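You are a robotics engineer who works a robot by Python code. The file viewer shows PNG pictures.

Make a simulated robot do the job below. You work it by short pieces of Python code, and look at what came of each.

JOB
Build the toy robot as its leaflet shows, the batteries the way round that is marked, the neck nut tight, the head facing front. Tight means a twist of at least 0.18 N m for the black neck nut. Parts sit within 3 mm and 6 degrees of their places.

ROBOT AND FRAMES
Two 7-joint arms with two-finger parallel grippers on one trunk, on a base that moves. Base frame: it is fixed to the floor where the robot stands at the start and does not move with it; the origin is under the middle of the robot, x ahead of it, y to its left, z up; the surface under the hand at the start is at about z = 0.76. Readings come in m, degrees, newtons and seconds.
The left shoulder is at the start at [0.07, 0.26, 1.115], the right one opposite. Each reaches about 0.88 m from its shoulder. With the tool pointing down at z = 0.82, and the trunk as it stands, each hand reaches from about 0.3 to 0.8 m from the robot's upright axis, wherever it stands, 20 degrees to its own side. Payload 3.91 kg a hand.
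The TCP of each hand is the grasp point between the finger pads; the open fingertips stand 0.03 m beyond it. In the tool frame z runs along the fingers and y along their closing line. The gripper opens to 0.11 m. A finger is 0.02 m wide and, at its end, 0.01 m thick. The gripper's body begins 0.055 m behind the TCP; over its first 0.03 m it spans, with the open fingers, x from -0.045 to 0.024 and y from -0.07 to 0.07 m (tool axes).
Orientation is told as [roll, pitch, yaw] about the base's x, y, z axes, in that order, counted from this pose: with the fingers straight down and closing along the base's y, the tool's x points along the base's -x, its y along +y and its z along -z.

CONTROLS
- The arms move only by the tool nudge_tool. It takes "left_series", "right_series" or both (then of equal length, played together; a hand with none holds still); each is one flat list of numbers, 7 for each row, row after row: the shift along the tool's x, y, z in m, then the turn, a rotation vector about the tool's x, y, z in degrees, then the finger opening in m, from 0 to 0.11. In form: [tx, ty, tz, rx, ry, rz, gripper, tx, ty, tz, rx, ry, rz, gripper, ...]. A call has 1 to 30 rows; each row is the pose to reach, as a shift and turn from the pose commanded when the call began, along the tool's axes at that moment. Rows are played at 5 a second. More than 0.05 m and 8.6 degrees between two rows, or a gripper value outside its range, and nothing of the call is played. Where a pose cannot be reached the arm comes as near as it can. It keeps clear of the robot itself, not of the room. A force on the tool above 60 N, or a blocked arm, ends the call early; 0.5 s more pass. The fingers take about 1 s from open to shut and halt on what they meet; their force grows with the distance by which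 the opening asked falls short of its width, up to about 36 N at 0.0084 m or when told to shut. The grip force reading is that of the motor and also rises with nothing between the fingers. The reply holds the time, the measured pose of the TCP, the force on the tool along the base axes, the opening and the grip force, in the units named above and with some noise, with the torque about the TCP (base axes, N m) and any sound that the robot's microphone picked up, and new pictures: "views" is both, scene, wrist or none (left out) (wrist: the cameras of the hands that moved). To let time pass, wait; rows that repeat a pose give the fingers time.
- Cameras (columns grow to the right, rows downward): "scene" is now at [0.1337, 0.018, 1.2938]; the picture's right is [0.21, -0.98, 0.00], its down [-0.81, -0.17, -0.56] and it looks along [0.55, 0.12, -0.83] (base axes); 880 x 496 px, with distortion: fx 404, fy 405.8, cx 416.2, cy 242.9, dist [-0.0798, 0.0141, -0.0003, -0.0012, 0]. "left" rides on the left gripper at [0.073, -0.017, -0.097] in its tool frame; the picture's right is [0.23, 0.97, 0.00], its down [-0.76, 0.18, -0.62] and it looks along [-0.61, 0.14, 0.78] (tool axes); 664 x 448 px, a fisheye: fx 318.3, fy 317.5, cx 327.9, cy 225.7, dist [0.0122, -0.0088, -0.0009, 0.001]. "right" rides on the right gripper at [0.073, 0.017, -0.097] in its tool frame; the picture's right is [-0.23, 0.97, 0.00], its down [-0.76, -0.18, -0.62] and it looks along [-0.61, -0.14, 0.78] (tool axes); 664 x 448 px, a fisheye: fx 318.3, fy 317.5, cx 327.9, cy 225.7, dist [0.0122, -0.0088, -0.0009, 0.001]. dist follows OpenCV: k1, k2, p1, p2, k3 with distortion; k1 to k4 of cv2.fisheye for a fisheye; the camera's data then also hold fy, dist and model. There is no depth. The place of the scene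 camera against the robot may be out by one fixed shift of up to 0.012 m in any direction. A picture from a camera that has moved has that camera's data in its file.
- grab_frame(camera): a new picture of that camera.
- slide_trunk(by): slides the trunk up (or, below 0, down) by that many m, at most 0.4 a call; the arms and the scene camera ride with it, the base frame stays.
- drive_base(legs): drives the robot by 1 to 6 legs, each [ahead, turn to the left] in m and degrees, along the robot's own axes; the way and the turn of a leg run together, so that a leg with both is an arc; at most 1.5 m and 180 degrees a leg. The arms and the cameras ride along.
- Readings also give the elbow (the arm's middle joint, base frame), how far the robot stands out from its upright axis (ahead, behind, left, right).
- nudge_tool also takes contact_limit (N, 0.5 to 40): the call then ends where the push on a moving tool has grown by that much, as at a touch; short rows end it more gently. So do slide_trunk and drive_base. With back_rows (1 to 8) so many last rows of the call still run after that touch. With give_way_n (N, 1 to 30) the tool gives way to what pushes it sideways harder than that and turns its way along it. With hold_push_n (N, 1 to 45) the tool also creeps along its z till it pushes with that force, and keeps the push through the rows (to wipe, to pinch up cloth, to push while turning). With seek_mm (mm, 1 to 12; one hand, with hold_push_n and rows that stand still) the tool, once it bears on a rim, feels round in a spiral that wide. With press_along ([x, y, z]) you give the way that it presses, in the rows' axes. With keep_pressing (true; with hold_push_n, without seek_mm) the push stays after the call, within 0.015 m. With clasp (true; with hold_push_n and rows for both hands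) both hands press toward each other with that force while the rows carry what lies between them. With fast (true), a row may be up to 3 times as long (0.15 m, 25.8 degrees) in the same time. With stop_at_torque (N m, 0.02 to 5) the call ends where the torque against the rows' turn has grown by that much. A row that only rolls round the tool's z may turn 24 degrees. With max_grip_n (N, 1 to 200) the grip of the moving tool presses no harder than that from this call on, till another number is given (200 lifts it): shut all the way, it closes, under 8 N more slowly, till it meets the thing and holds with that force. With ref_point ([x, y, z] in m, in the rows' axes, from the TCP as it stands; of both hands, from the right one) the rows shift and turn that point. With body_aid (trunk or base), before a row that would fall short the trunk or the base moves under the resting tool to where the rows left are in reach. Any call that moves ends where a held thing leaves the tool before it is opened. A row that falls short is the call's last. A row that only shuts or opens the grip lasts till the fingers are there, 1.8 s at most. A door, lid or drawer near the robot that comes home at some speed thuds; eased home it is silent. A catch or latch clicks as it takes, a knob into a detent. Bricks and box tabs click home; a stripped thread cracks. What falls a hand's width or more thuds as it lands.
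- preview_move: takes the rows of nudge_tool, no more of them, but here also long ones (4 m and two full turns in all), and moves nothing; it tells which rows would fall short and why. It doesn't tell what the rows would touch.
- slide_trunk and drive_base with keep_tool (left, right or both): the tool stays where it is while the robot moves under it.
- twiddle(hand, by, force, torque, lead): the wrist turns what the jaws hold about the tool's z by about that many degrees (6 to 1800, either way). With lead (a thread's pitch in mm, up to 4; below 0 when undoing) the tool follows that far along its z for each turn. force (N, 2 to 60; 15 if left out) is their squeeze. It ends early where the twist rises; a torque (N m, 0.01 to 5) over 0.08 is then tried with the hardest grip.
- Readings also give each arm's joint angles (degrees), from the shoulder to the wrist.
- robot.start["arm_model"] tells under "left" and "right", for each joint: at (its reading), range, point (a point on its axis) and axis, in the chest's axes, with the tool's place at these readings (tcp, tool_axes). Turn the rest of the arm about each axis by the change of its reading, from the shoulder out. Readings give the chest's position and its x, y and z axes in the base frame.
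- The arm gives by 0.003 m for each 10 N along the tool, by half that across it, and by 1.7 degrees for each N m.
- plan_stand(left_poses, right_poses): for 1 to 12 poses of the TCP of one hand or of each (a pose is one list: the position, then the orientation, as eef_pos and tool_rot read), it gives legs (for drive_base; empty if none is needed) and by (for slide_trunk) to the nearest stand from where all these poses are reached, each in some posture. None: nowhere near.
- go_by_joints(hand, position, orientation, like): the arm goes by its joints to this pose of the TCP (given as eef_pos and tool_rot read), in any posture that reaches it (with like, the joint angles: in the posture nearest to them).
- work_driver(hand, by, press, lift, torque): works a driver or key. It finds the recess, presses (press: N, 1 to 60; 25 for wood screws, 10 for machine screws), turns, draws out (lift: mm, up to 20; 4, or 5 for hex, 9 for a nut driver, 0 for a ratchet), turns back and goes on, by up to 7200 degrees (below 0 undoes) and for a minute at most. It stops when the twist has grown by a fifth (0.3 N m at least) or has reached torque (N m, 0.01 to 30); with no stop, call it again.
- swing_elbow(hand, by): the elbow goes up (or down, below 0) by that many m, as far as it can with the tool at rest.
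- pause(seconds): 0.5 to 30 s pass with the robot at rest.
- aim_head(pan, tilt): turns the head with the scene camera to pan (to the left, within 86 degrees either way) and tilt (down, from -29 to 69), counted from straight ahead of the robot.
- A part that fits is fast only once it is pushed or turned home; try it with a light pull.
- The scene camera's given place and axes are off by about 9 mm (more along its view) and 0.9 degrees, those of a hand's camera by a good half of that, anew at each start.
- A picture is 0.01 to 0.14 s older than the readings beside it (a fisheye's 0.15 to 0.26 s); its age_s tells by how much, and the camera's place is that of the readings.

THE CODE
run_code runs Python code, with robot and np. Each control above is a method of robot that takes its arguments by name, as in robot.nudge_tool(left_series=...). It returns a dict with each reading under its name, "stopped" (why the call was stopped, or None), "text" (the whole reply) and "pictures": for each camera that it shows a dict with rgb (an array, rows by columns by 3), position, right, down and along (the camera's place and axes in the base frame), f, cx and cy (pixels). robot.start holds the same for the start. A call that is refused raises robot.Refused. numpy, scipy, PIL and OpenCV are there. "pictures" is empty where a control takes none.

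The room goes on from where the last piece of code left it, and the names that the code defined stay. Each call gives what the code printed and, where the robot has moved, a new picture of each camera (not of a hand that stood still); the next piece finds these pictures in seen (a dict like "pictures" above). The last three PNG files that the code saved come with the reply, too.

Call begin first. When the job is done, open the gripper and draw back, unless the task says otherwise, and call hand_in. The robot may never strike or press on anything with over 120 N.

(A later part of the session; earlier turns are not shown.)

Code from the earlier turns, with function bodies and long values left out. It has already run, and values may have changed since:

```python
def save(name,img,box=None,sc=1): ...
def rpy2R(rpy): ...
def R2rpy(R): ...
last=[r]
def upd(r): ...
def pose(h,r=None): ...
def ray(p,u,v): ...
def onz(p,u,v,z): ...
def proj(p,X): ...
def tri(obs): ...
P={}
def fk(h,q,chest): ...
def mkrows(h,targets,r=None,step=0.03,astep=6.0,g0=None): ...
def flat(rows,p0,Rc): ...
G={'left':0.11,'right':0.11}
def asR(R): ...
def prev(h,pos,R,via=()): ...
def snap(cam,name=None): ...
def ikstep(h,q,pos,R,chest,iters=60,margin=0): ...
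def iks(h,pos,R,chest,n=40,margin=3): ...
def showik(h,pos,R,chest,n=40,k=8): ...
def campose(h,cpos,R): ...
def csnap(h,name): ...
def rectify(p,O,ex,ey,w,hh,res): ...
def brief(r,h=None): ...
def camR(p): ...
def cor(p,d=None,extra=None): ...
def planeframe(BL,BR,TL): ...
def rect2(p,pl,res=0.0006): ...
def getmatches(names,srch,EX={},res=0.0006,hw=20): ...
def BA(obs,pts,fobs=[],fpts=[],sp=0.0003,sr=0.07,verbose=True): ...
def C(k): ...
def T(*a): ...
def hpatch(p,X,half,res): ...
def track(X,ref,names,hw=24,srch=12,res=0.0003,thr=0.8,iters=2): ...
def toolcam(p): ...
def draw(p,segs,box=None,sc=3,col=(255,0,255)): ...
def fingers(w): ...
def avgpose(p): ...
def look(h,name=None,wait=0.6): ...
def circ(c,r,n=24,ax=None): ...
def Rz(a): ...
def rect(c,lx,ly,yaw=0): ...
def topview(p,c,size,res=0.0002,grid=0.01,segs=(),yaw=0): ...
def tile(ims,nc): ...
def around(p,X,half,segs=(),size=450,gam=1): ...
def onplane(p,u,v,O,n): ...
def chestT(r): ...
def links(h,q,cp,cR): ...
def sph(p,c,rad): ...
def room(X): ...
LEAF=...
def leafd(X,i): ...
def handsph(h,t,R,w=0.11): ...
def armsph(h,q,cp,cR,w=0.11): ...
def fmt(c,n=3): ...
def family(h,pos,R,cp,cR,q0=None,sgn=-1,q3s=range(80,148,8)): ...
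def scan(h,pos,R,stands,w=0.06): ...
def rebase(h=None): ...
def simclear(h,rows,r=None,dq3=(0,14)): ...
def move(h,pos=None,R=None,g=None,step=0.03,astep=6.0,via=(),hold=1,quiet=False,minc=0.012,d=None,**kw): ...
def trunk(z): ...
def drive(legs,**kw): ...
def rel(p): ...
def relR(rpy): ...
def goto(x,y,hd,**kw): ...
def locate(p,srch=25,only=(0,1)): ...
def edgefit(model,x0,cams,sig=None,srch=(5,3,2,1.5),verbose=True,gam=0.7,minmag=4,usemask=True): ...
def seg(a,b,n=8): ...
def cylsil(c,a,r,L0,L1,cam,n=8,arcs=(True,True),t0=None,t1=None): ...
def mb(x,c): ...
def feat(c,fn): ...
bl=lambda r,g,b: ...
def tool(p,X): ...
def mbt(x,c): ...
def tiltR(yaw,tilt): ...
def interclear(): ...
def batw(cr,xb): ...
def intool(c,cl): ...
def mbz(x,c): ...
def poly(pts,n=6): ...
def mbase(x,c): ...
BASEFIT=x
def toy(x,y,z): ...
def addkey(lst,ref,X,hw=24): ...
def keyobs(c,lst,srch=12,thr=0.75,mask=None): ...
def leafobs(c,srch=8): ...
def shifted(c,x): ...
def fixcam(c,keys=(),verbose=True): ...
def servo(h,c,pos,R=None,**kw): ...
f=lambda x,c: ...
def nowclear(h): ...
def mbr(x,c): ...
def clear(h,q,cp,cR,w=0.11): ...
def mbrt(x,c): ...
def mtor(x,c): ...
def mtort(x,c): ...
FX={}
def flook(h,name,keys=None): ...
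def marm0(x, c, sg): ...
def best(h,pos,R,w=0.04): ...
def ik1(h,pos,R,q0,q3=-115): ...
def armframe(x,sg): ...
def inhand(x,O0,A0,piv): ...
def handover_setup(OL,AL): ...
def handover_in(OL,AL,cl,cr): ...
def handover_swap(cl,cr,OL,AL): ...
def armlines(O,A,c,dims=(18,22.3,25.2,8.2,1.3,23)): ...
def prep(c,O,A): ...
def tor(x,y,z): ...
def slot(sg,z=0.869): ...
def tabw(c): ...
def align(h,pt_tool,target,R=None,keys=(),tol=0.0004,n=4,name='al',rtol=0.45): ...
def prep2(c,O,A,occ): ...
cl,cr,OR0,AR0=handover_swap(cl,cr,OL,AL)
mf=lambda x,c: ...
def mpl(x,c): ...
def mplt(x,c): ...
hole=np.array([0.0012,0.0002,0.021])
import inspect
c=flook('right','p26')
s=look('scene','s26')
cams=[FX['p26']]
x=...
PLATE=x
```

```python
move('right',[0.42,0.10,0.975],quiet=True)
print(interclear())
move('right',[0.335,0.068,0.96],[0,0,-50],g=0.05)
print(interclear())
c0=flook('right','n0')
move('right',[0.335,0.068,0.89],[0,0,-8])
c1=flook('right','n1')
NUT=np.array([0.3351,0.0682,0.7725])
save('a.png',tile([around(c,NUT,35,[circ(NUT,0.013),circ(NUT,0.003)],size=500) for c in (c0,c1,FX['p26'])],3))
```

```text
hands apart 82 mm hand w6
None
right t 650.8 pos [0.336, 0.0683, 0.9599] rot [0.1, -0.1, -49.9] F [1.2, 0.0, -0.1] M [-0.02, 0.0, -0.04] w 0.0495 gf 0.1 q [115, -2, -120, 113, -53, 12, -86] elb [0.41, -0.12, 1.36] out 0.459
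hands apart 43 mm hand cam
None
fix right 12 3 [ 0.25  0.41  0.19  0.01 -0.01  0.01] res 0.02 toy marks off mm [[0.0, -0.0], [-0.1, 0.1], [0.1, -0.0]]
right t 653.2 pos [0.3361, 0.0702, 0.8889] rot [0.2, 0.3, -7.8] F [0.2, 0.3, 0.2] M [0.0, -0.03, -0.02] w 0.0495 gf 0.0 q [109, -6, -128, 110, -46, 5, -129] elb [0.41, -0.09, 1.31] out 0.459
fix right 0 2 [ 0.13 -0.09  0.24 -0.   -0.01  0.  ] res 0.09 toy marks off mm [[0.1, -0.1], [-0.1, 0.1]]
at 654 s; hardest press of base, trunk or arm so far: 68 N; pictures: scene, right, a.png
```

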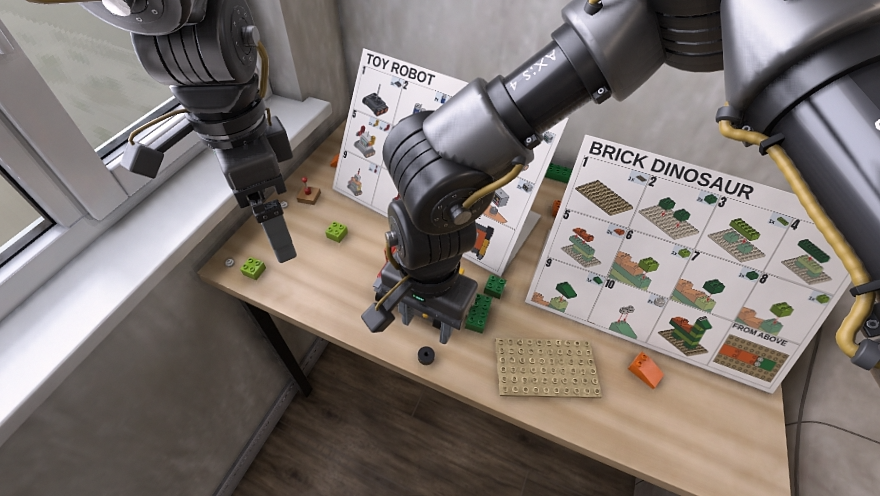

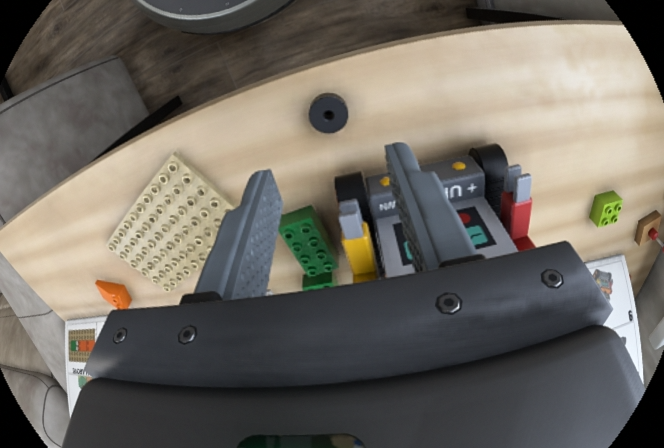

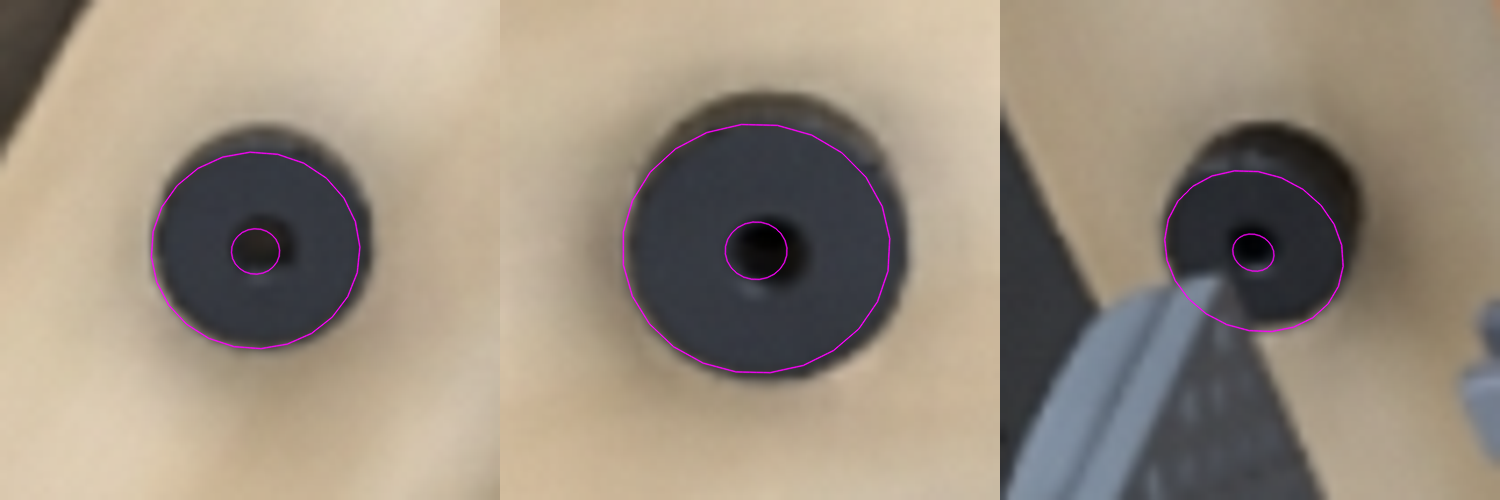

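```python
def mnut(x,c):
    C0=np.array([x[0],x[1],x[2]]);d=c['position']-C0;a0=np.arctan2(d[1],d[0])
    an=np.linspace(-1.3,1.3,13)
    ring=lambda r,z,a:np.stack([x[0]+r*np.cos(a),x[1]+r*np.sin(a),np.full(len(a),z)],1)
    return [ring(x[3],x[2],a0+np.pi+an),ring(x[3],x[5],a0+an),circ(C0,x[4],12)]
x=edgefit(mnut,[0.3348,0.0694,0.7725,0.0135,0.004,0.7598],[c0,c1],sig=[1,1,0.002,1,1,1e-5])
NUTF=x;NUT=x[:3].copy()
move('right',[NUT[0],NUT[1],0.835],[0,0,-6],g=0.045)
c2=flook('right','n2')
x=edgefit(mnut,NUTF,[c2],sig=[1,1,1e-5,1e-4,1e-4,1e-5])
print(c2['pt'])
save('a.png',tile([around(c,NUT,40,mnut(NUTF,c),size=500,gam=0.7) for c in (c0,c1,c2)],3))
```

```text
fit [0.3359 0.0692 0.7724 0.0136 0.0036 0.7598] n 78 med px 0.14
right t 654.8 pos [0.3351, 0.0714, 0.8352] rot [0.2, -0.2, -5.8] F [0.2, -0.1, 0.7] M [0.0, -0.01, 0.0] w 0.0446 gf 0.1 q [100, -6, -129, 105, -49, 0, -135] elb [0.42, -0.08, 1.26] out 0.459
fix right 0 2 [ 0.35 -0.46  0.23 -0.01 -0.01 -0.01] res 0.04 toy marks off mm [[0.1, 0.0], [-0.1, 0.0]]
fit [0.3354 0.0686 0.7724 0.0137 0.0036 0.7598] n 42 med px 0.15
[0.3348 0.0709 0.8359]
at 655 s; hardest press of base, trunk or arm so far: 68 N; pictures: scene, right, a.png
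```

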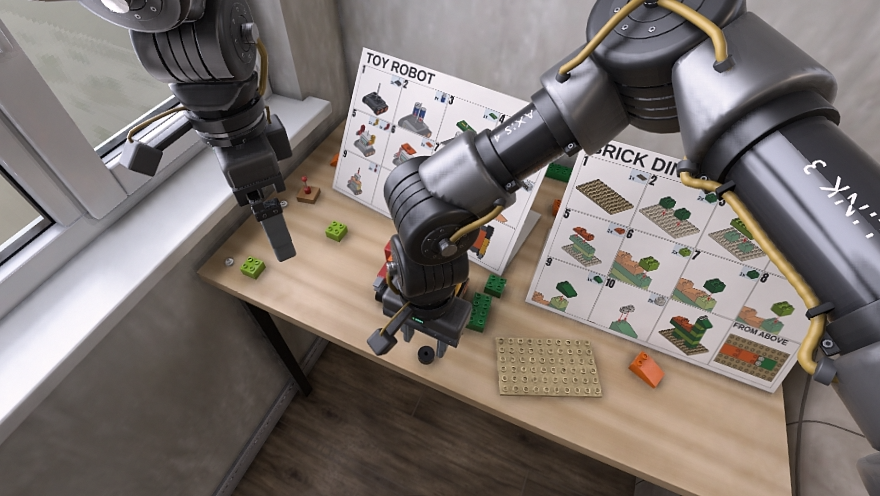

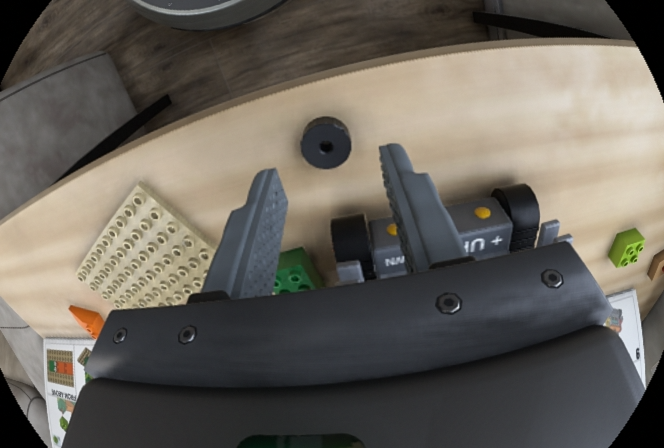

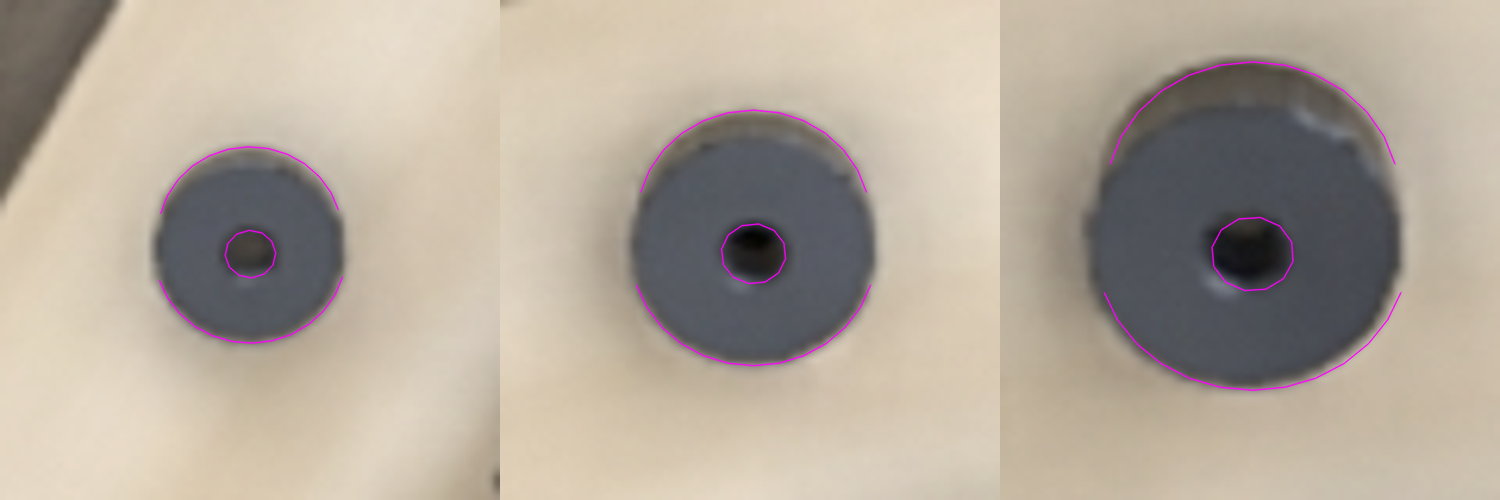

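```python
NUTF=x;NUT=x[:3].copy()
servo('right',c2,[NUT[0],NUT[1],0.803],rpy2R([0,0,-6]),step=0.008,contact_limit=6,hold=2)
c3=flook('right','n3')
x=edgefit(mnut,NUTF,[c3],sig=[1,1,1e-5,1e-4,1e-4,1e-5])
print(c3['pt'],(x[:3]-c3['pt'])@c3['Rt'])
servo('right',c3,[x[0],x[1],0.7925],rpy2R([0,0,-6]),step=0.003,contact_limit=6,hold=2)
c4=flook('right','n4')
x=edgefit(mnut,x,[c4],sig=[1,1,1e-5,1e-4,1e-4,1e-5])
print(c4['pt'],(x[:3]-c4['pt'])@c4['Rt'])
save('a.png',tile([around(c,NUT,70,mnut(x,c),size=500,gam=0.7) for c in (c3,c4)],3))
```

```text
right t 657.2 pos [0.3347, 0.0677, 0.8026] rot [-0.3, 0.3, -6.3] F [0.3, 1.8, 0.4] M [-0.01, 0.03, 0.0] w 0.0446 gf 0.1 q [93, -5, -127, 101, -53, -4, -139] elb [0.43, -0.09, 1.21] out 0.459
no features
fit [0.3356 0.0685 0.7724 0.0137 0.0036 0.7598] n 42 med px 0.10
[0.3347 0.0668 0.803 ] [-0.0009  0.0019  0.0306]
right t 659.2 pos [0.3361, 0.0682, 0.7918] rot [0.0, -0.2, -5.8] F [0.5, -0.4, -0.1] M [0.01, 0.0, 0.0] w 0.0446 gf 0.1 q [92, -5, -128, 100, -52, -5, -140] elb [0.43, -0.09, 1.21] out 0.459
no features
fit [0.3354 0.0695 0.7724 0.0137 0.0036 0.7598] n 42 med px 0.14
[0.3359 0.0691 0.7923] [0.0007 0.0004 0.0199]
at 660 s; hardest press of base, trunk or arm so far: 68 N; pictures: scene, right, a.png
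```

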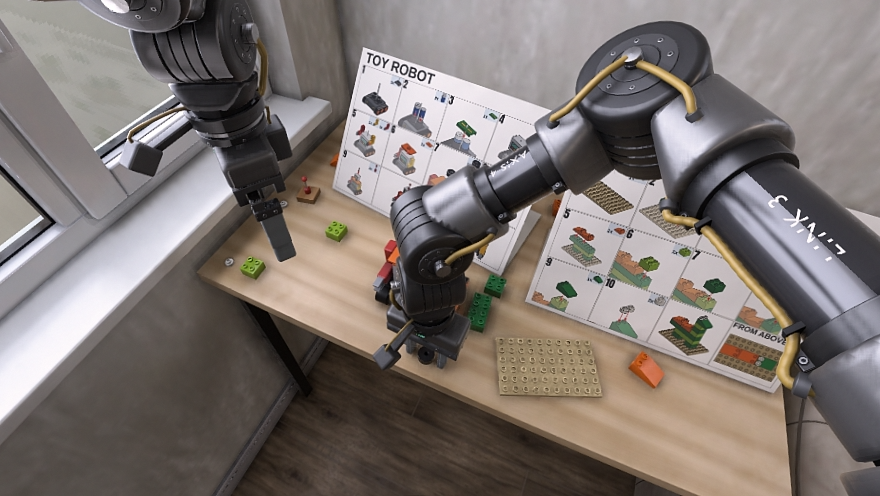

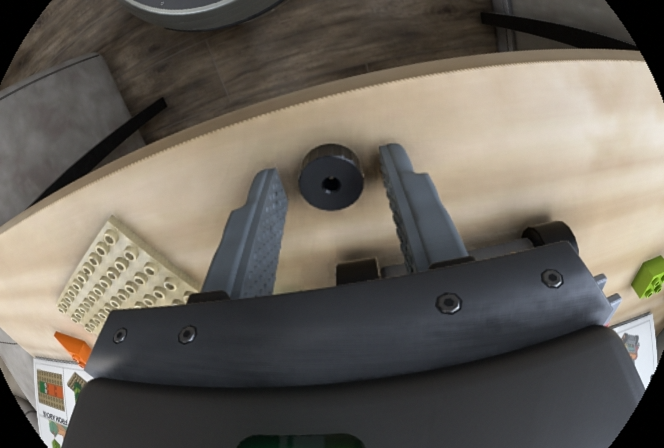

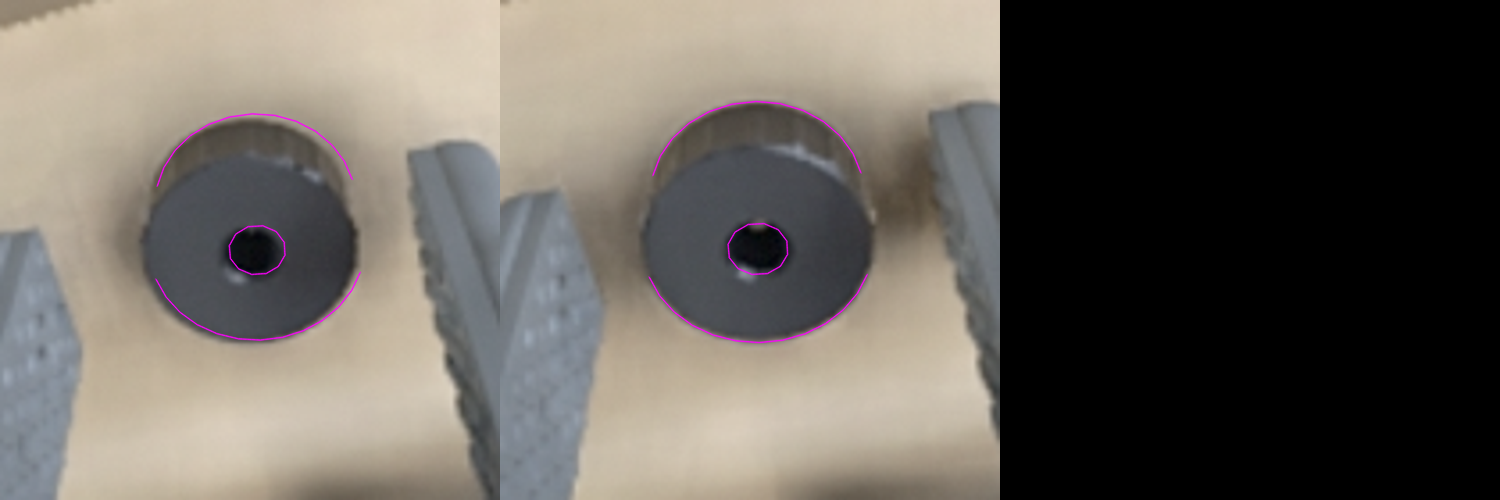

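```python
move('right',d=[-0.0006,0.0002,0.0003],quiet=True,hold=2)
move('right',g=0.0,max_grip_n=22,hold=4)
c5=flook('right','n5')
x=edgefit(mnut,x,[c5],sig=[1,1,1e-5,1e-4,1e-4,1e-5])
print(c5['pt'],(x[:3]-c5['pt'])@c5['Rt'])
nut_t=(x[:3]-c5['pt'])@c5['Rt']
move('right',d=[-0.003,0,0.03],step=0.01,quiet=True)
move('right',[0.335,0.068,0.965],step=0.03)
c6=flook('right','n6')
tc5,tc6=toolcam(P['n5']),toolcam(P['n6'])
save('a.png',tile([around(c,nut_t,60,[circ(nut_t,0.0137),circ(nut_t,0.0036)],size=500,gam=0.7) for c in (tc5,tc6)],2))
```

```text
right t 662.5 pos [0.3356, 0.0689, 0.7919] rot [0.0, -0.2, -5.8] F [0.9, 1.1, -0.1] M [0.01, -0.01, -0.01] w 0.0264 gf 20.0 q [92, -5, -128, 100, -52, -4, -140] elb [0.43, -0.09, 1.2] out 0.459
no features
fit [0.3357 0.0689 0.7724 0.0137 0.0036 0.7598] n 42 med px 0.15
[0.336  0.0686 0.7916] [0.0004 0.0002 0.0191]
right t 665.9 pos [0.3369, 0.0671, 0.9675] rot [0.0, -0.2, -5.8] F [-0.6, -0.9, -0.7] M [0.02, 0.04, 0.01] w 0.0264 gf 20.9 q [113, 0, -114, 113, -59, 12, -131] elb [0.42, -0.13, 1.34] out 0.459
fix right 0 2 [-0.17  0.73 -0.01  0.01  0.01  0.01] res 0.05 toy marks off mm [[0.1, -0.0], [-0.1, -0.1]]
at 666 s; hardest press of base, trunk or arm so far: 68 N; pictures: scene, right, a.png
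```

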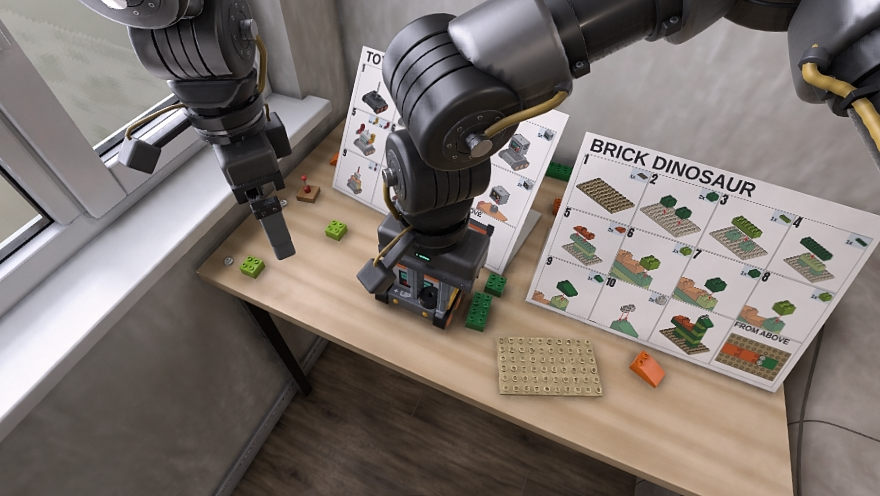

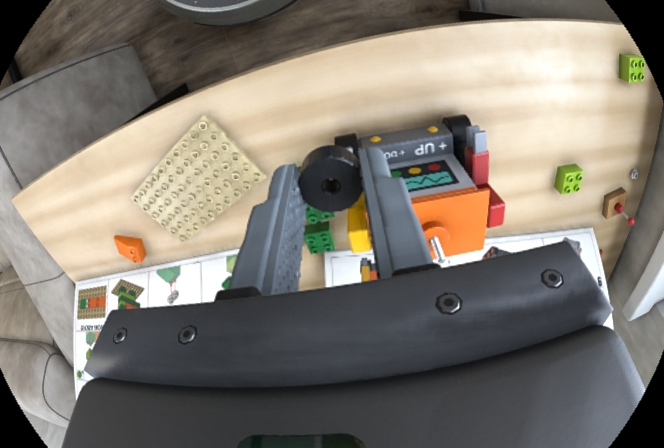

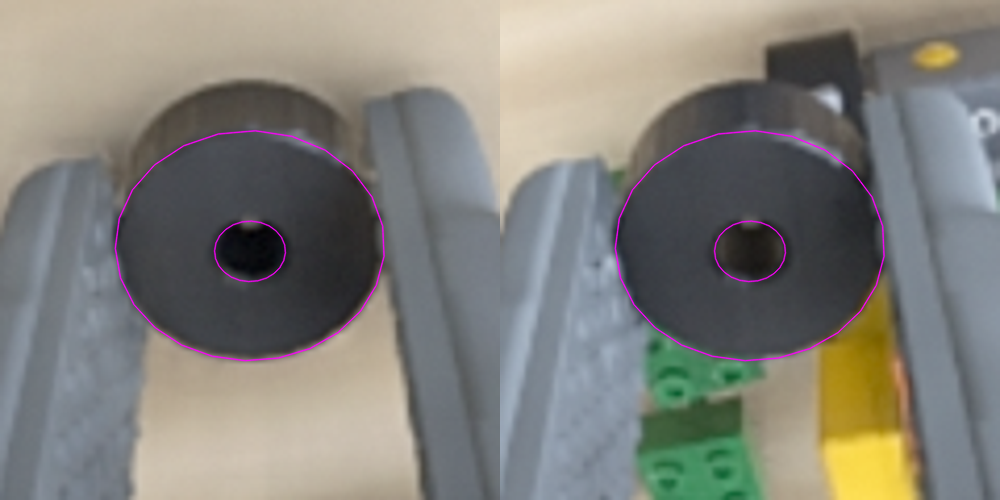

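```python
print(BASEFIT)
for az,pit,d in[(150,-40,0.17),(140,-40,0.17),(150,-30,0.17),(135,-35,0.16),(165,-40,0.17)]:
    p=np.array([0.4448+d*np.cos(np.radians(az)),0.1163+d*np.sin(np.radians(az)),0.90])
    R=rpy2R([0,pit,az-180]);print(az,pit,p,R[:,2].round(2))
    try: print(prev('left',p,R))
    except Exception as e: print(e)
```

```text
[ 0.4447  0.1161 -5.5999  0.0194  0.8286  0.0135  0.0139  0.8049  0.0493  0.0755  0.0031]
150 -40 [0.2976 0.2013 0.9   ] [ 0.56 -0.32 -0.77]
every row is in reach
None
140 -40 [0.3146 0.2256 0.9   ] [ 0.49 -0.41 -0.77]
every row is in reach
None
150 -30 [0.2976 0.2013 0.9   ] [ 0.43 -0.25 -0.87]
every row is in reach
None
135 -35 [0.3317 0.2294 0.9   ] [ 0.41 -0.41 -0.82]
every row is in reach
None
165 -40 [0.2806 0.1603 0.9   ] [ 0.62 -0.17 -0.77]
every row is in reach
None
at 666 s; hardest press of base, trunk or arm so far: 68 N; pictures: scene
```

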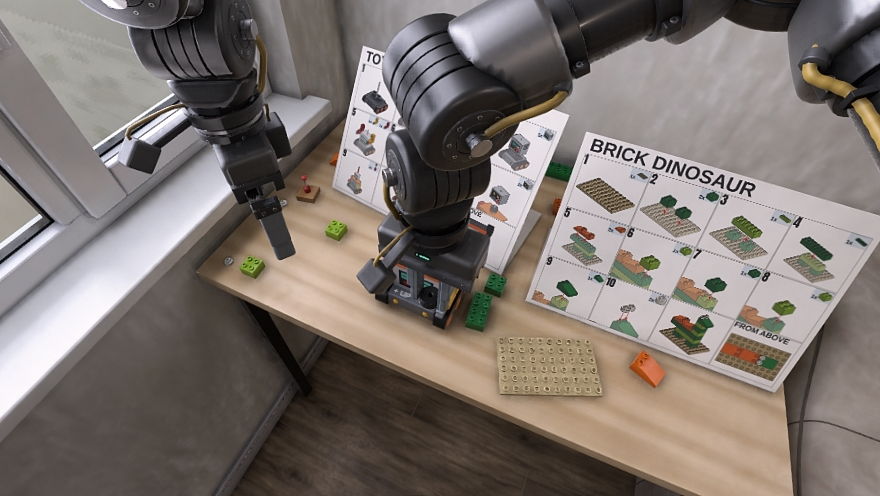

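```python
move('right',[0.4448,0.1163,0.955],[0,0,-95],via=[([0.42,0.10,0.965],[0,0,-40])])
interclear()
az,pit,d=145,-40,0.175
LV=(np.array([0.4448+d*np.cos(np.radians(az)),0.1163+d*np.sin(np.radians(az)),0.89]),rpy2R([0,pit,az-180]))
move('left',LV[0],LV[1],via=[([0.29,0.24,0.97],[0,-20,-36])])
interclear();nowclear('left')
cl=flook('left','n7l');c=flook('right','n7')
save('a.png',around(cl,np.array([0.4448,0.1163,0.895]),70,size=840,gam=0.8))
```

```text
right t 670.0 pos [0.446, 0.1147, 0.9542] rot [0.1, 0.0, -95.2] F [-0.5, 0.3, 0.4] M [-0.02, -0.03, 0.0] w 0.0264 gf 20.4 q [103, -1, -111, 83, -70, 16, -70] elb [0.43, -0.12, 1.29] out 0.459
hands apart 83 mm w6 w5
Traceback (most recent call last):
  File "code98", line 5, in <module>
    move('left',LV[0],LV[1],via=[([0.29,0.24,0.97],[0,-20,-36])])
    ~~~~^^^^^^^^^^^^^^^^^^^^^^^^^^^^^^^^^^^^^^^^^^^^^^^^^^^^^^^^^
  File "code29", line 36, in move
    if w[0]<minc: raise RuntimeError('clearance %s'%(w,))
                  ^^^^^^^^^^^^^^^^^^^^^^^^^^^^^^^^^^^^^^^
RuntimeError: clearance (-0.016461532176778412, 'left', 'elbow', 7)
at 670 s; hardest press of base, trunk or arm so far: 68 N; pictures: scene, right
```

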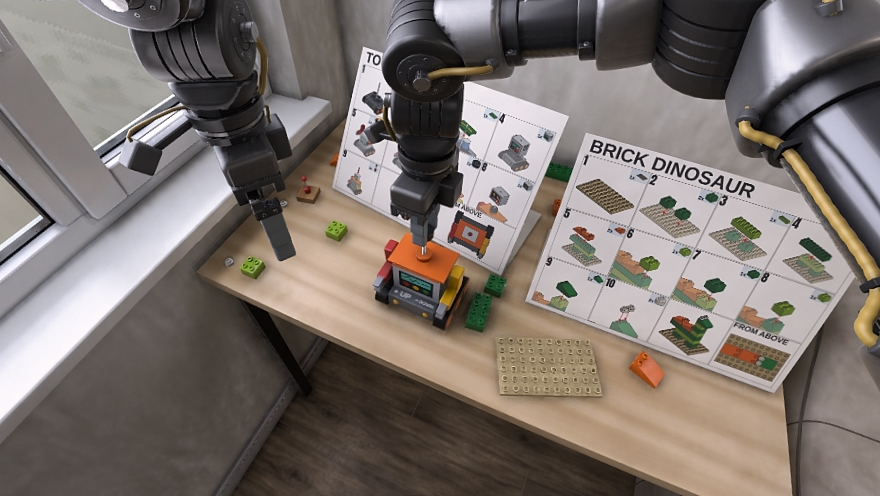

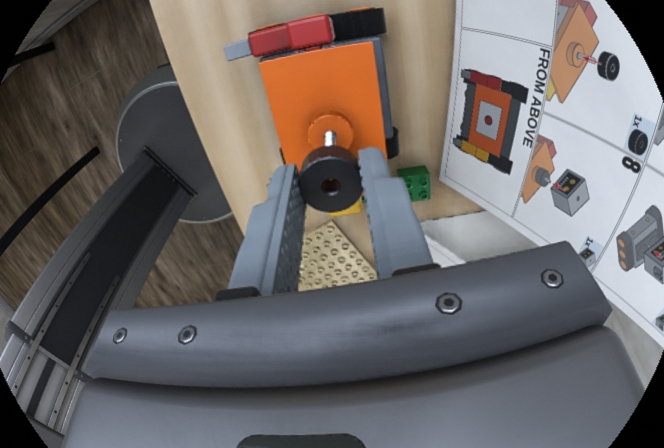

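```python
move('left',d=[-0.01,0.01,0.02],g=0.04,quiet=True)
nowclear('left')
nutb=np.array([0.0004,0.0002,0.0317])
Rn=rpy2R([0,0,-95])
c=flook('right','n7')
servo('right',c,np.array([0.4448,0.1162,0.912])-Rn@nutb,Rn,step=0.006,hold=2,quiet=True)
c=align('right',nutb,[0.4448,0.1162,0.9105],Rn,n=3,tol=0.0005)
save('a.png',around(c,tool(c,nutb),60,[circ([0.4448,0.1162,0.8823],0.013),circ([0.4448,0.1162,0.8823],0.003)],size=720,gam=0.7))
```

```text
now left/elbow 77 sill/hand 244 toyleaf/hand 366 dinoleaf/hand 439
fix right 12 0 [ 0.07  0.47  0.01 -0.02  0.02  0.04] res 0.05 toy marks off mm []
err mm [ 0.22 -0.78 -1.96] deg [-0.06  0.08 -0.17]
err mm [-0.1  -0.02 -0.95] deg [-0.05  0.12 -0.16]
at 675 s; hardest press of base, trunk or arm so far: 68 N; pictures: scene, right, left, a.png
```

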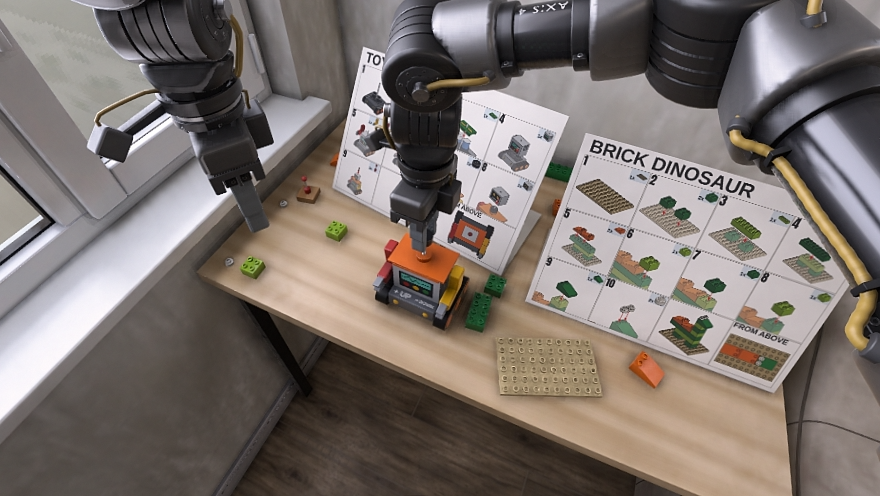

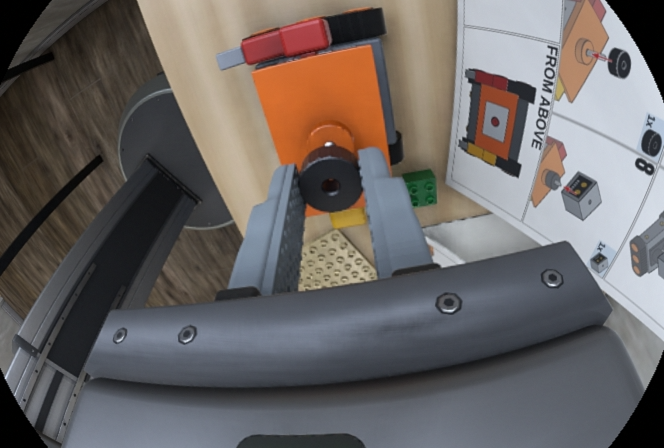

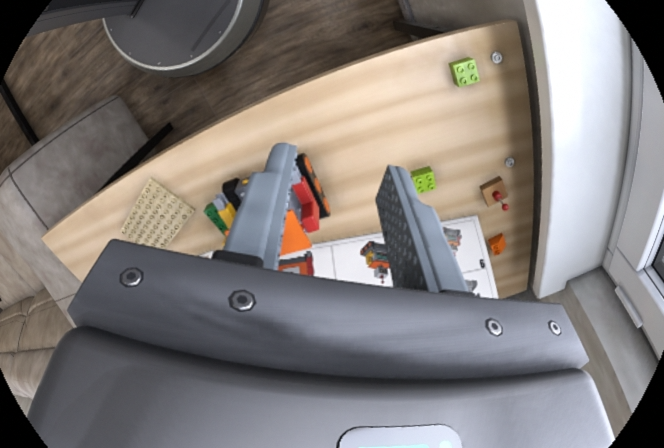

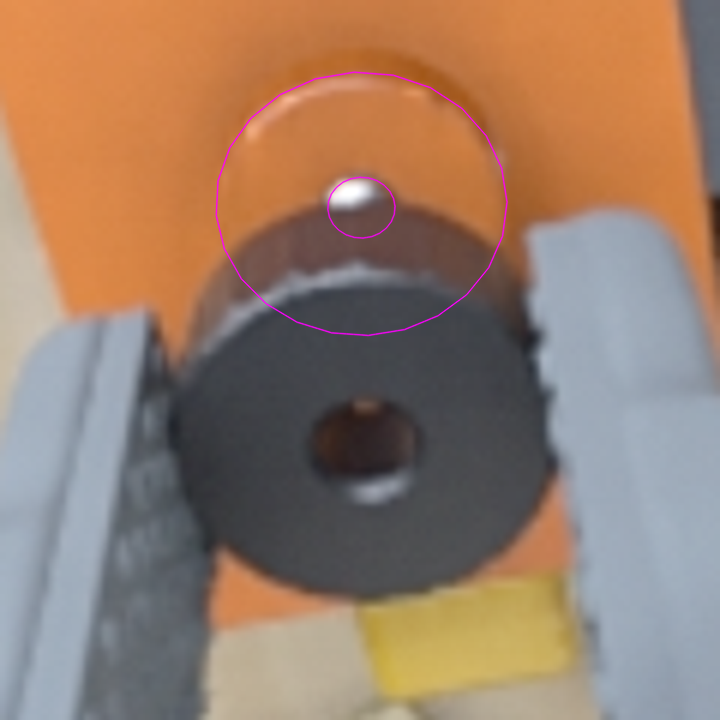

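```python
r=move('right',d=[0,0,-0.018],step=0.0008,contact_limit=4,hold=1)
c=flook('right','n8');print(tool(c,nutb),last[0]['right_mean force'])
save('a.png',around(c,tool(c,nutb),60,[circ([0.4448,0.1162,0.8823],0.013)],size=720,gam=0.7))
```

```text
right t 680.3 pos [0.4443, 0.1153, 0.9257] rot [0.2, 0.1, -94.9] F [-0.2, 0.2, 0.1] M [0.0, 0.02, 0.02] w 0.0264 gf 20.6 q [100, -1, -113, 81, -69, 13, -70] elb [0.43, -0.11, 1.26] out 0.471
fix right 11 0 [ 0.42  0.16 -0.59 -0.02  0.01  0.04] res 0.05 toy marks off mm []
[0.445  0.1162 0.8926] [-0.22, -0.48, -0.25]
at 681 s; hardest press of base, trunk or arm so far: 68 N; pictures: scene, right, a.png
```

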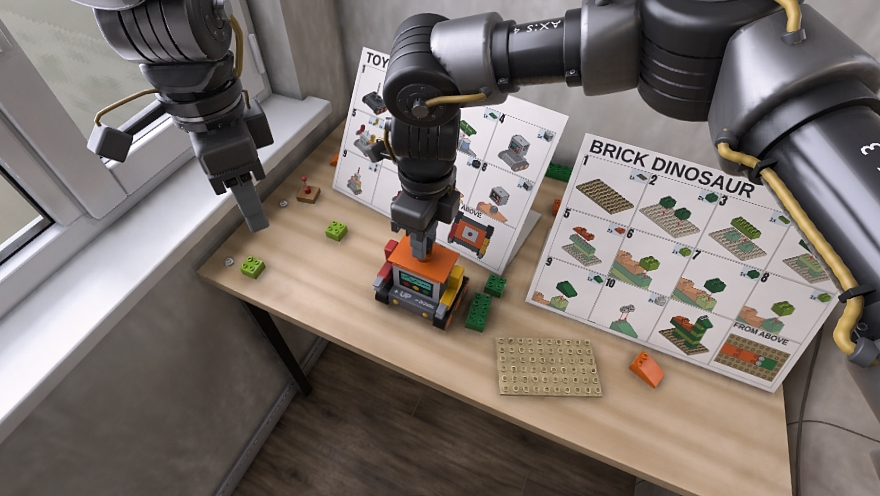

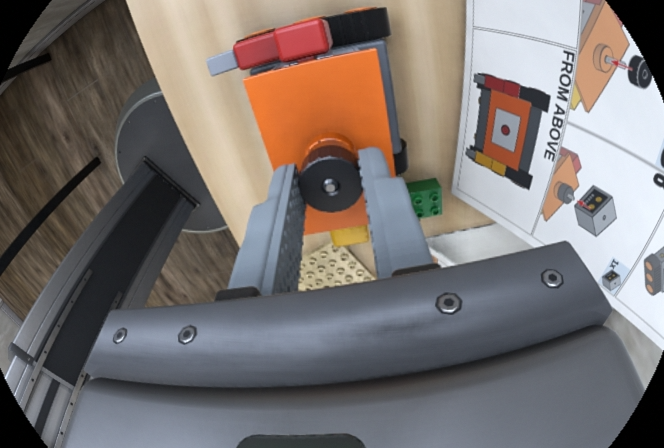

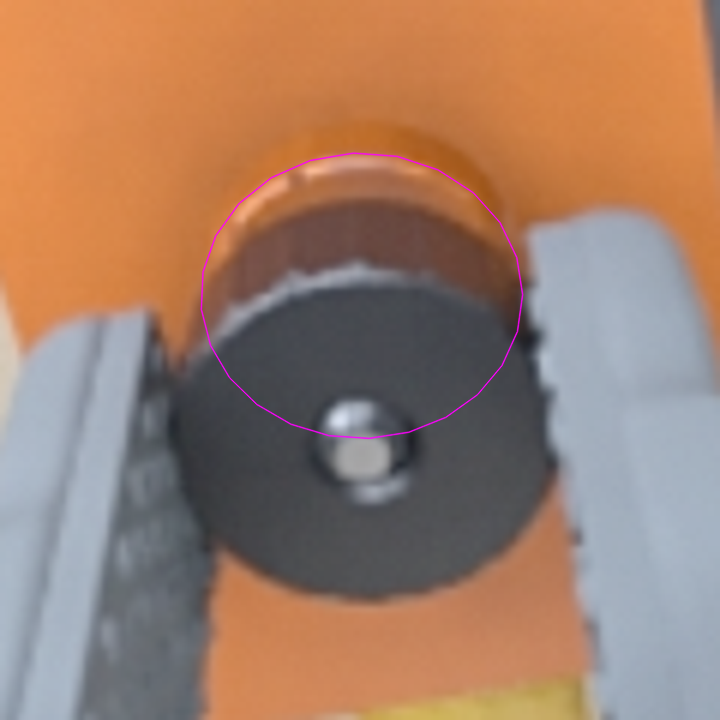

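```python
r=move('right',d=[0,0,-0.012],step=0.0006,contact_limit=4,hold=1)
c=flook('right','n9');print(tool(c,nutb),last[0]['right_mean force'])
save('a.png',around(c,tool(c,nutb),60,[circ([0.4448,0.1162,0.8823],0.013)],size=720,gam=0.7))
```

```text
right t 684.1 pos [0.4447, 0.1154, 0.918] rot [0.1, 0.1, -94.9] F [-0.8, -0.9, 0.0] M [-0.03, 0.0, 0.01] w 0.0264 gf 20.3 q [99, -2, -113, 81, -68, 13, -70] elb [0.44, -0.11, 1.26] out 0.471
STOPPED stopped in row 14 (right hand): the force on the tool changed by as much as was asked; the commanded pose now lies on the row's line, as far along as the tool got
  >> stopped in row 14 (right hand): the force on the tool changed by as much as was asked; the commanded pose now lies on the row's line, as far along as the tool got
fix right 11 0 [ 0.11  0.39 -0.2  -0.01  0.01  0.02] res 0.03 toy marks off mm []
[0.4447 0.1159 0.8855] [-0.5, -1.16, 0.41]
at 685 s; hardest press of base, trunk or arm so far: 68 N; pictures: scene, right, a.png
```

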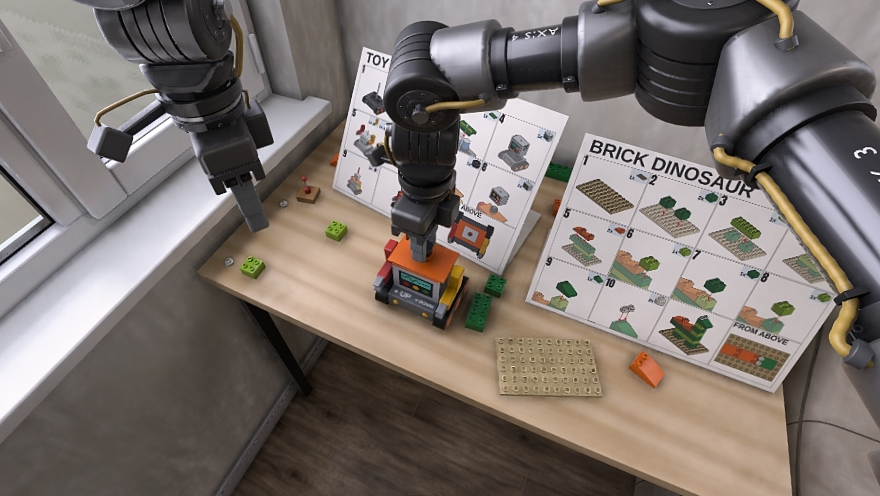

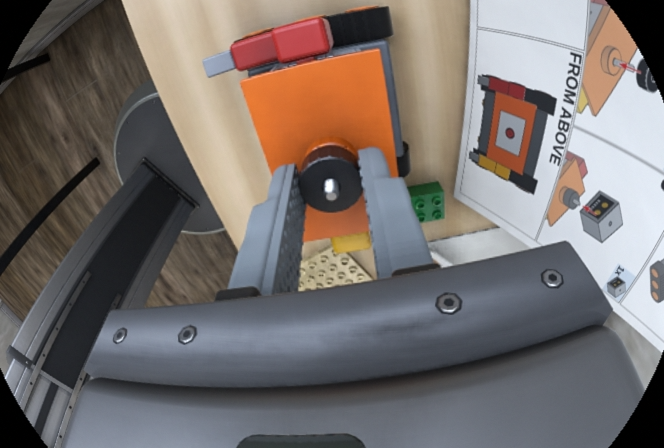

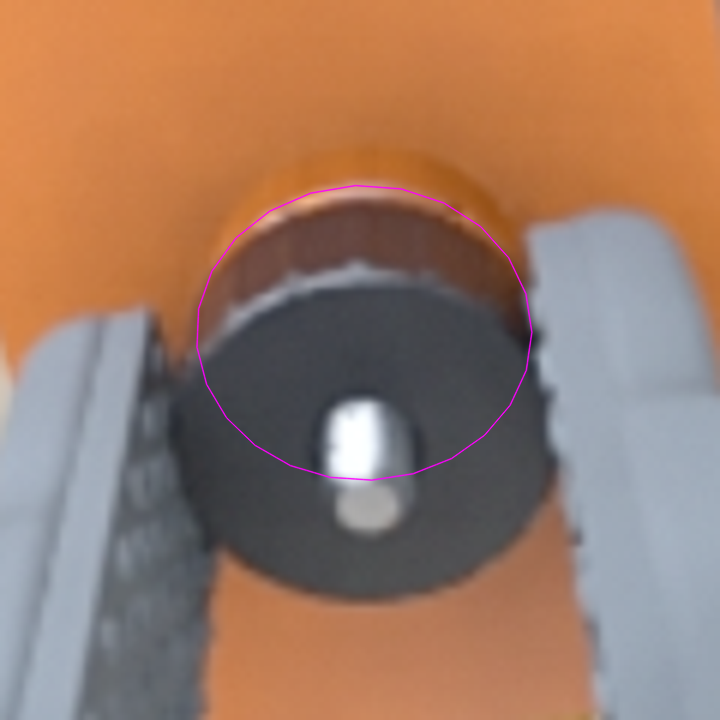

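```python
def roll(h,deg,step=6,hold=1,**kw):
    n=int(np.ceil(abs(deg)/step));rows=[]
    for i in list(range(1,n+1))+[n]*hold: rows+=[0,0,0,0,0,deg*i/n,G[h]]
    r=upd(getattr(robot,'nudge_tool')(**{h+'_series':rows},**kw));rebase(h);brief(r,h);return r
print(robot.preview_move(right_series=[0,0,0,0,0,90,0, 0,0,0,0,0,179,0])['text'])
s0=look('scene','s30')
r=roll('right',90,hold_push_n=3,stop_at_torque=0.12)
c=flook('right','n10');print(tool(c,nutb),last[0]['right_mean force'])
x=edgefit(mpl,PLATE,[c],sig=[1,1,1e-5,100,1e-5,1e-5,1e-5,1e-5,1e-5])
save('a.png',around(c,tool(c,nutb),130,mpl(x,c),size=780,gam=0.7))
```

```text
every row is in reach
right t 689.0 pos [0.4443, 0.1159, 0.9177] rot [0.0, 0.1, 174.7] F [-0.2, -0.3, 2.7] M [-0.02, 0.0, 0.01] w 0.0264 gf 20.9 q [92, 0, -99, 77, -82, 4, 14] elb [0.44, -0.12, 1.22] out 0.471
no features
[0.4445 0.1152 0.8868] [-0.16, -1.35, 2.99]
fit [ 0.4445  0.1147  0.8735 84.5025  0.0974  0.0628  0.8823  0.0129  0.0029] n 59 med px 0.31
at 690 s; hardest press of base, trunk or arm so far: 68 N; pictures: scene, right, a.png
```

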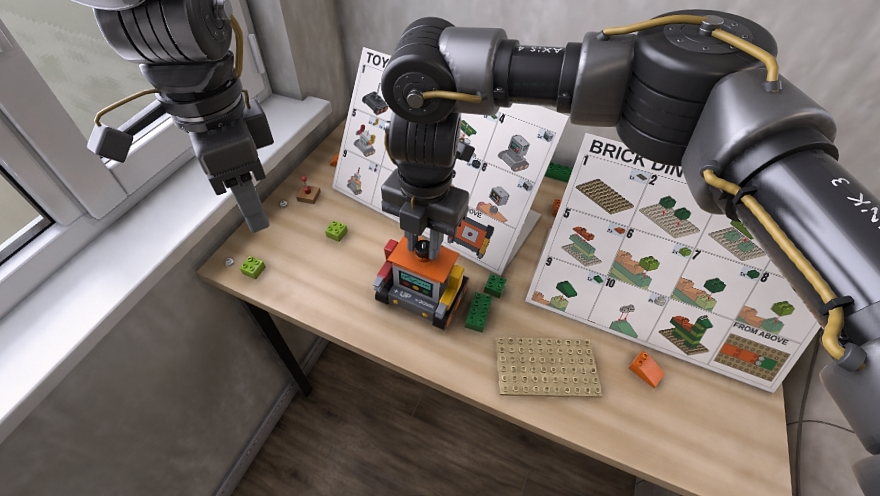

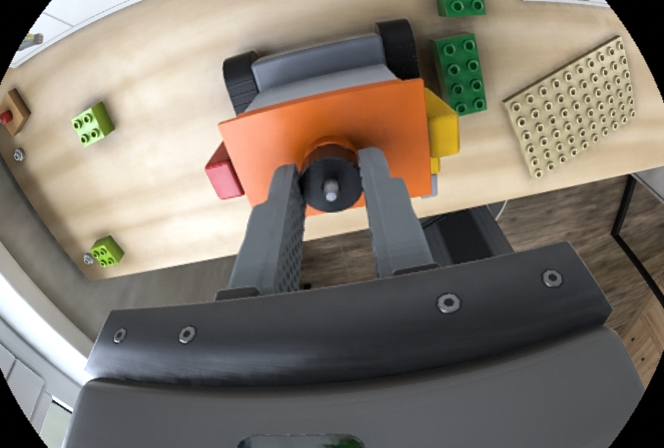

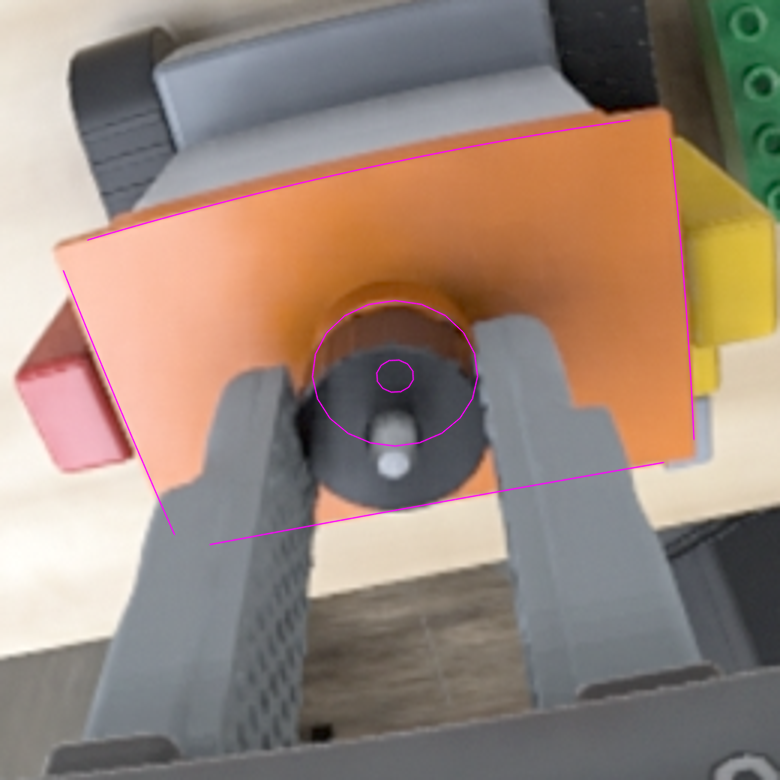

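```python
nowclear('right')
r=roll('right',90,hold_push_n=3,stop_at_torque=0.12)
c=flook('right','n11');print(tool(c,nutb),last[0]['right_mean force'])
nowclear('right')
ims=[]
for k in['n9','n10','n11']:
    tc=toolcam(P[k]);ims.append(around(tc,nut_t,40,[circ([0.0004,0.0002,0.0105],0.0025)],size=560,gam=0.7))
save('a.png',tile(ims,3))
```

```text
now toyleaf/cam 131 dinoleaf/cam 164 sill/hand 312 left/hand 385
right t 693.0 pos [0.4445, 0.1161, 0.9179] rot [-0.1, -0.1, 84.8] F [0.8, 0.0, 3.6] M [0.02, 0.0, 0.03] w 0.0264 gf 21.0 q [90, 0, -95, 76, -85, 1, 102] elb [0.44, -0.12, 1.2] out 0.471
fix right 20 0 [ 0.38  0.14 -0.02 -0.01  0.    0.09] res 0.05 toy marks off mm []
[0.4446 0.1161 0.8855] [0.76, -0.81, 3.39]
   now toyleaf/hand 136 dinoleaf/hand 183 sill/hand 333 left/w5 403
at 694 s; hardest press of base, trunk or arm so far: 68 N; pictures: scene, right, a.png
```

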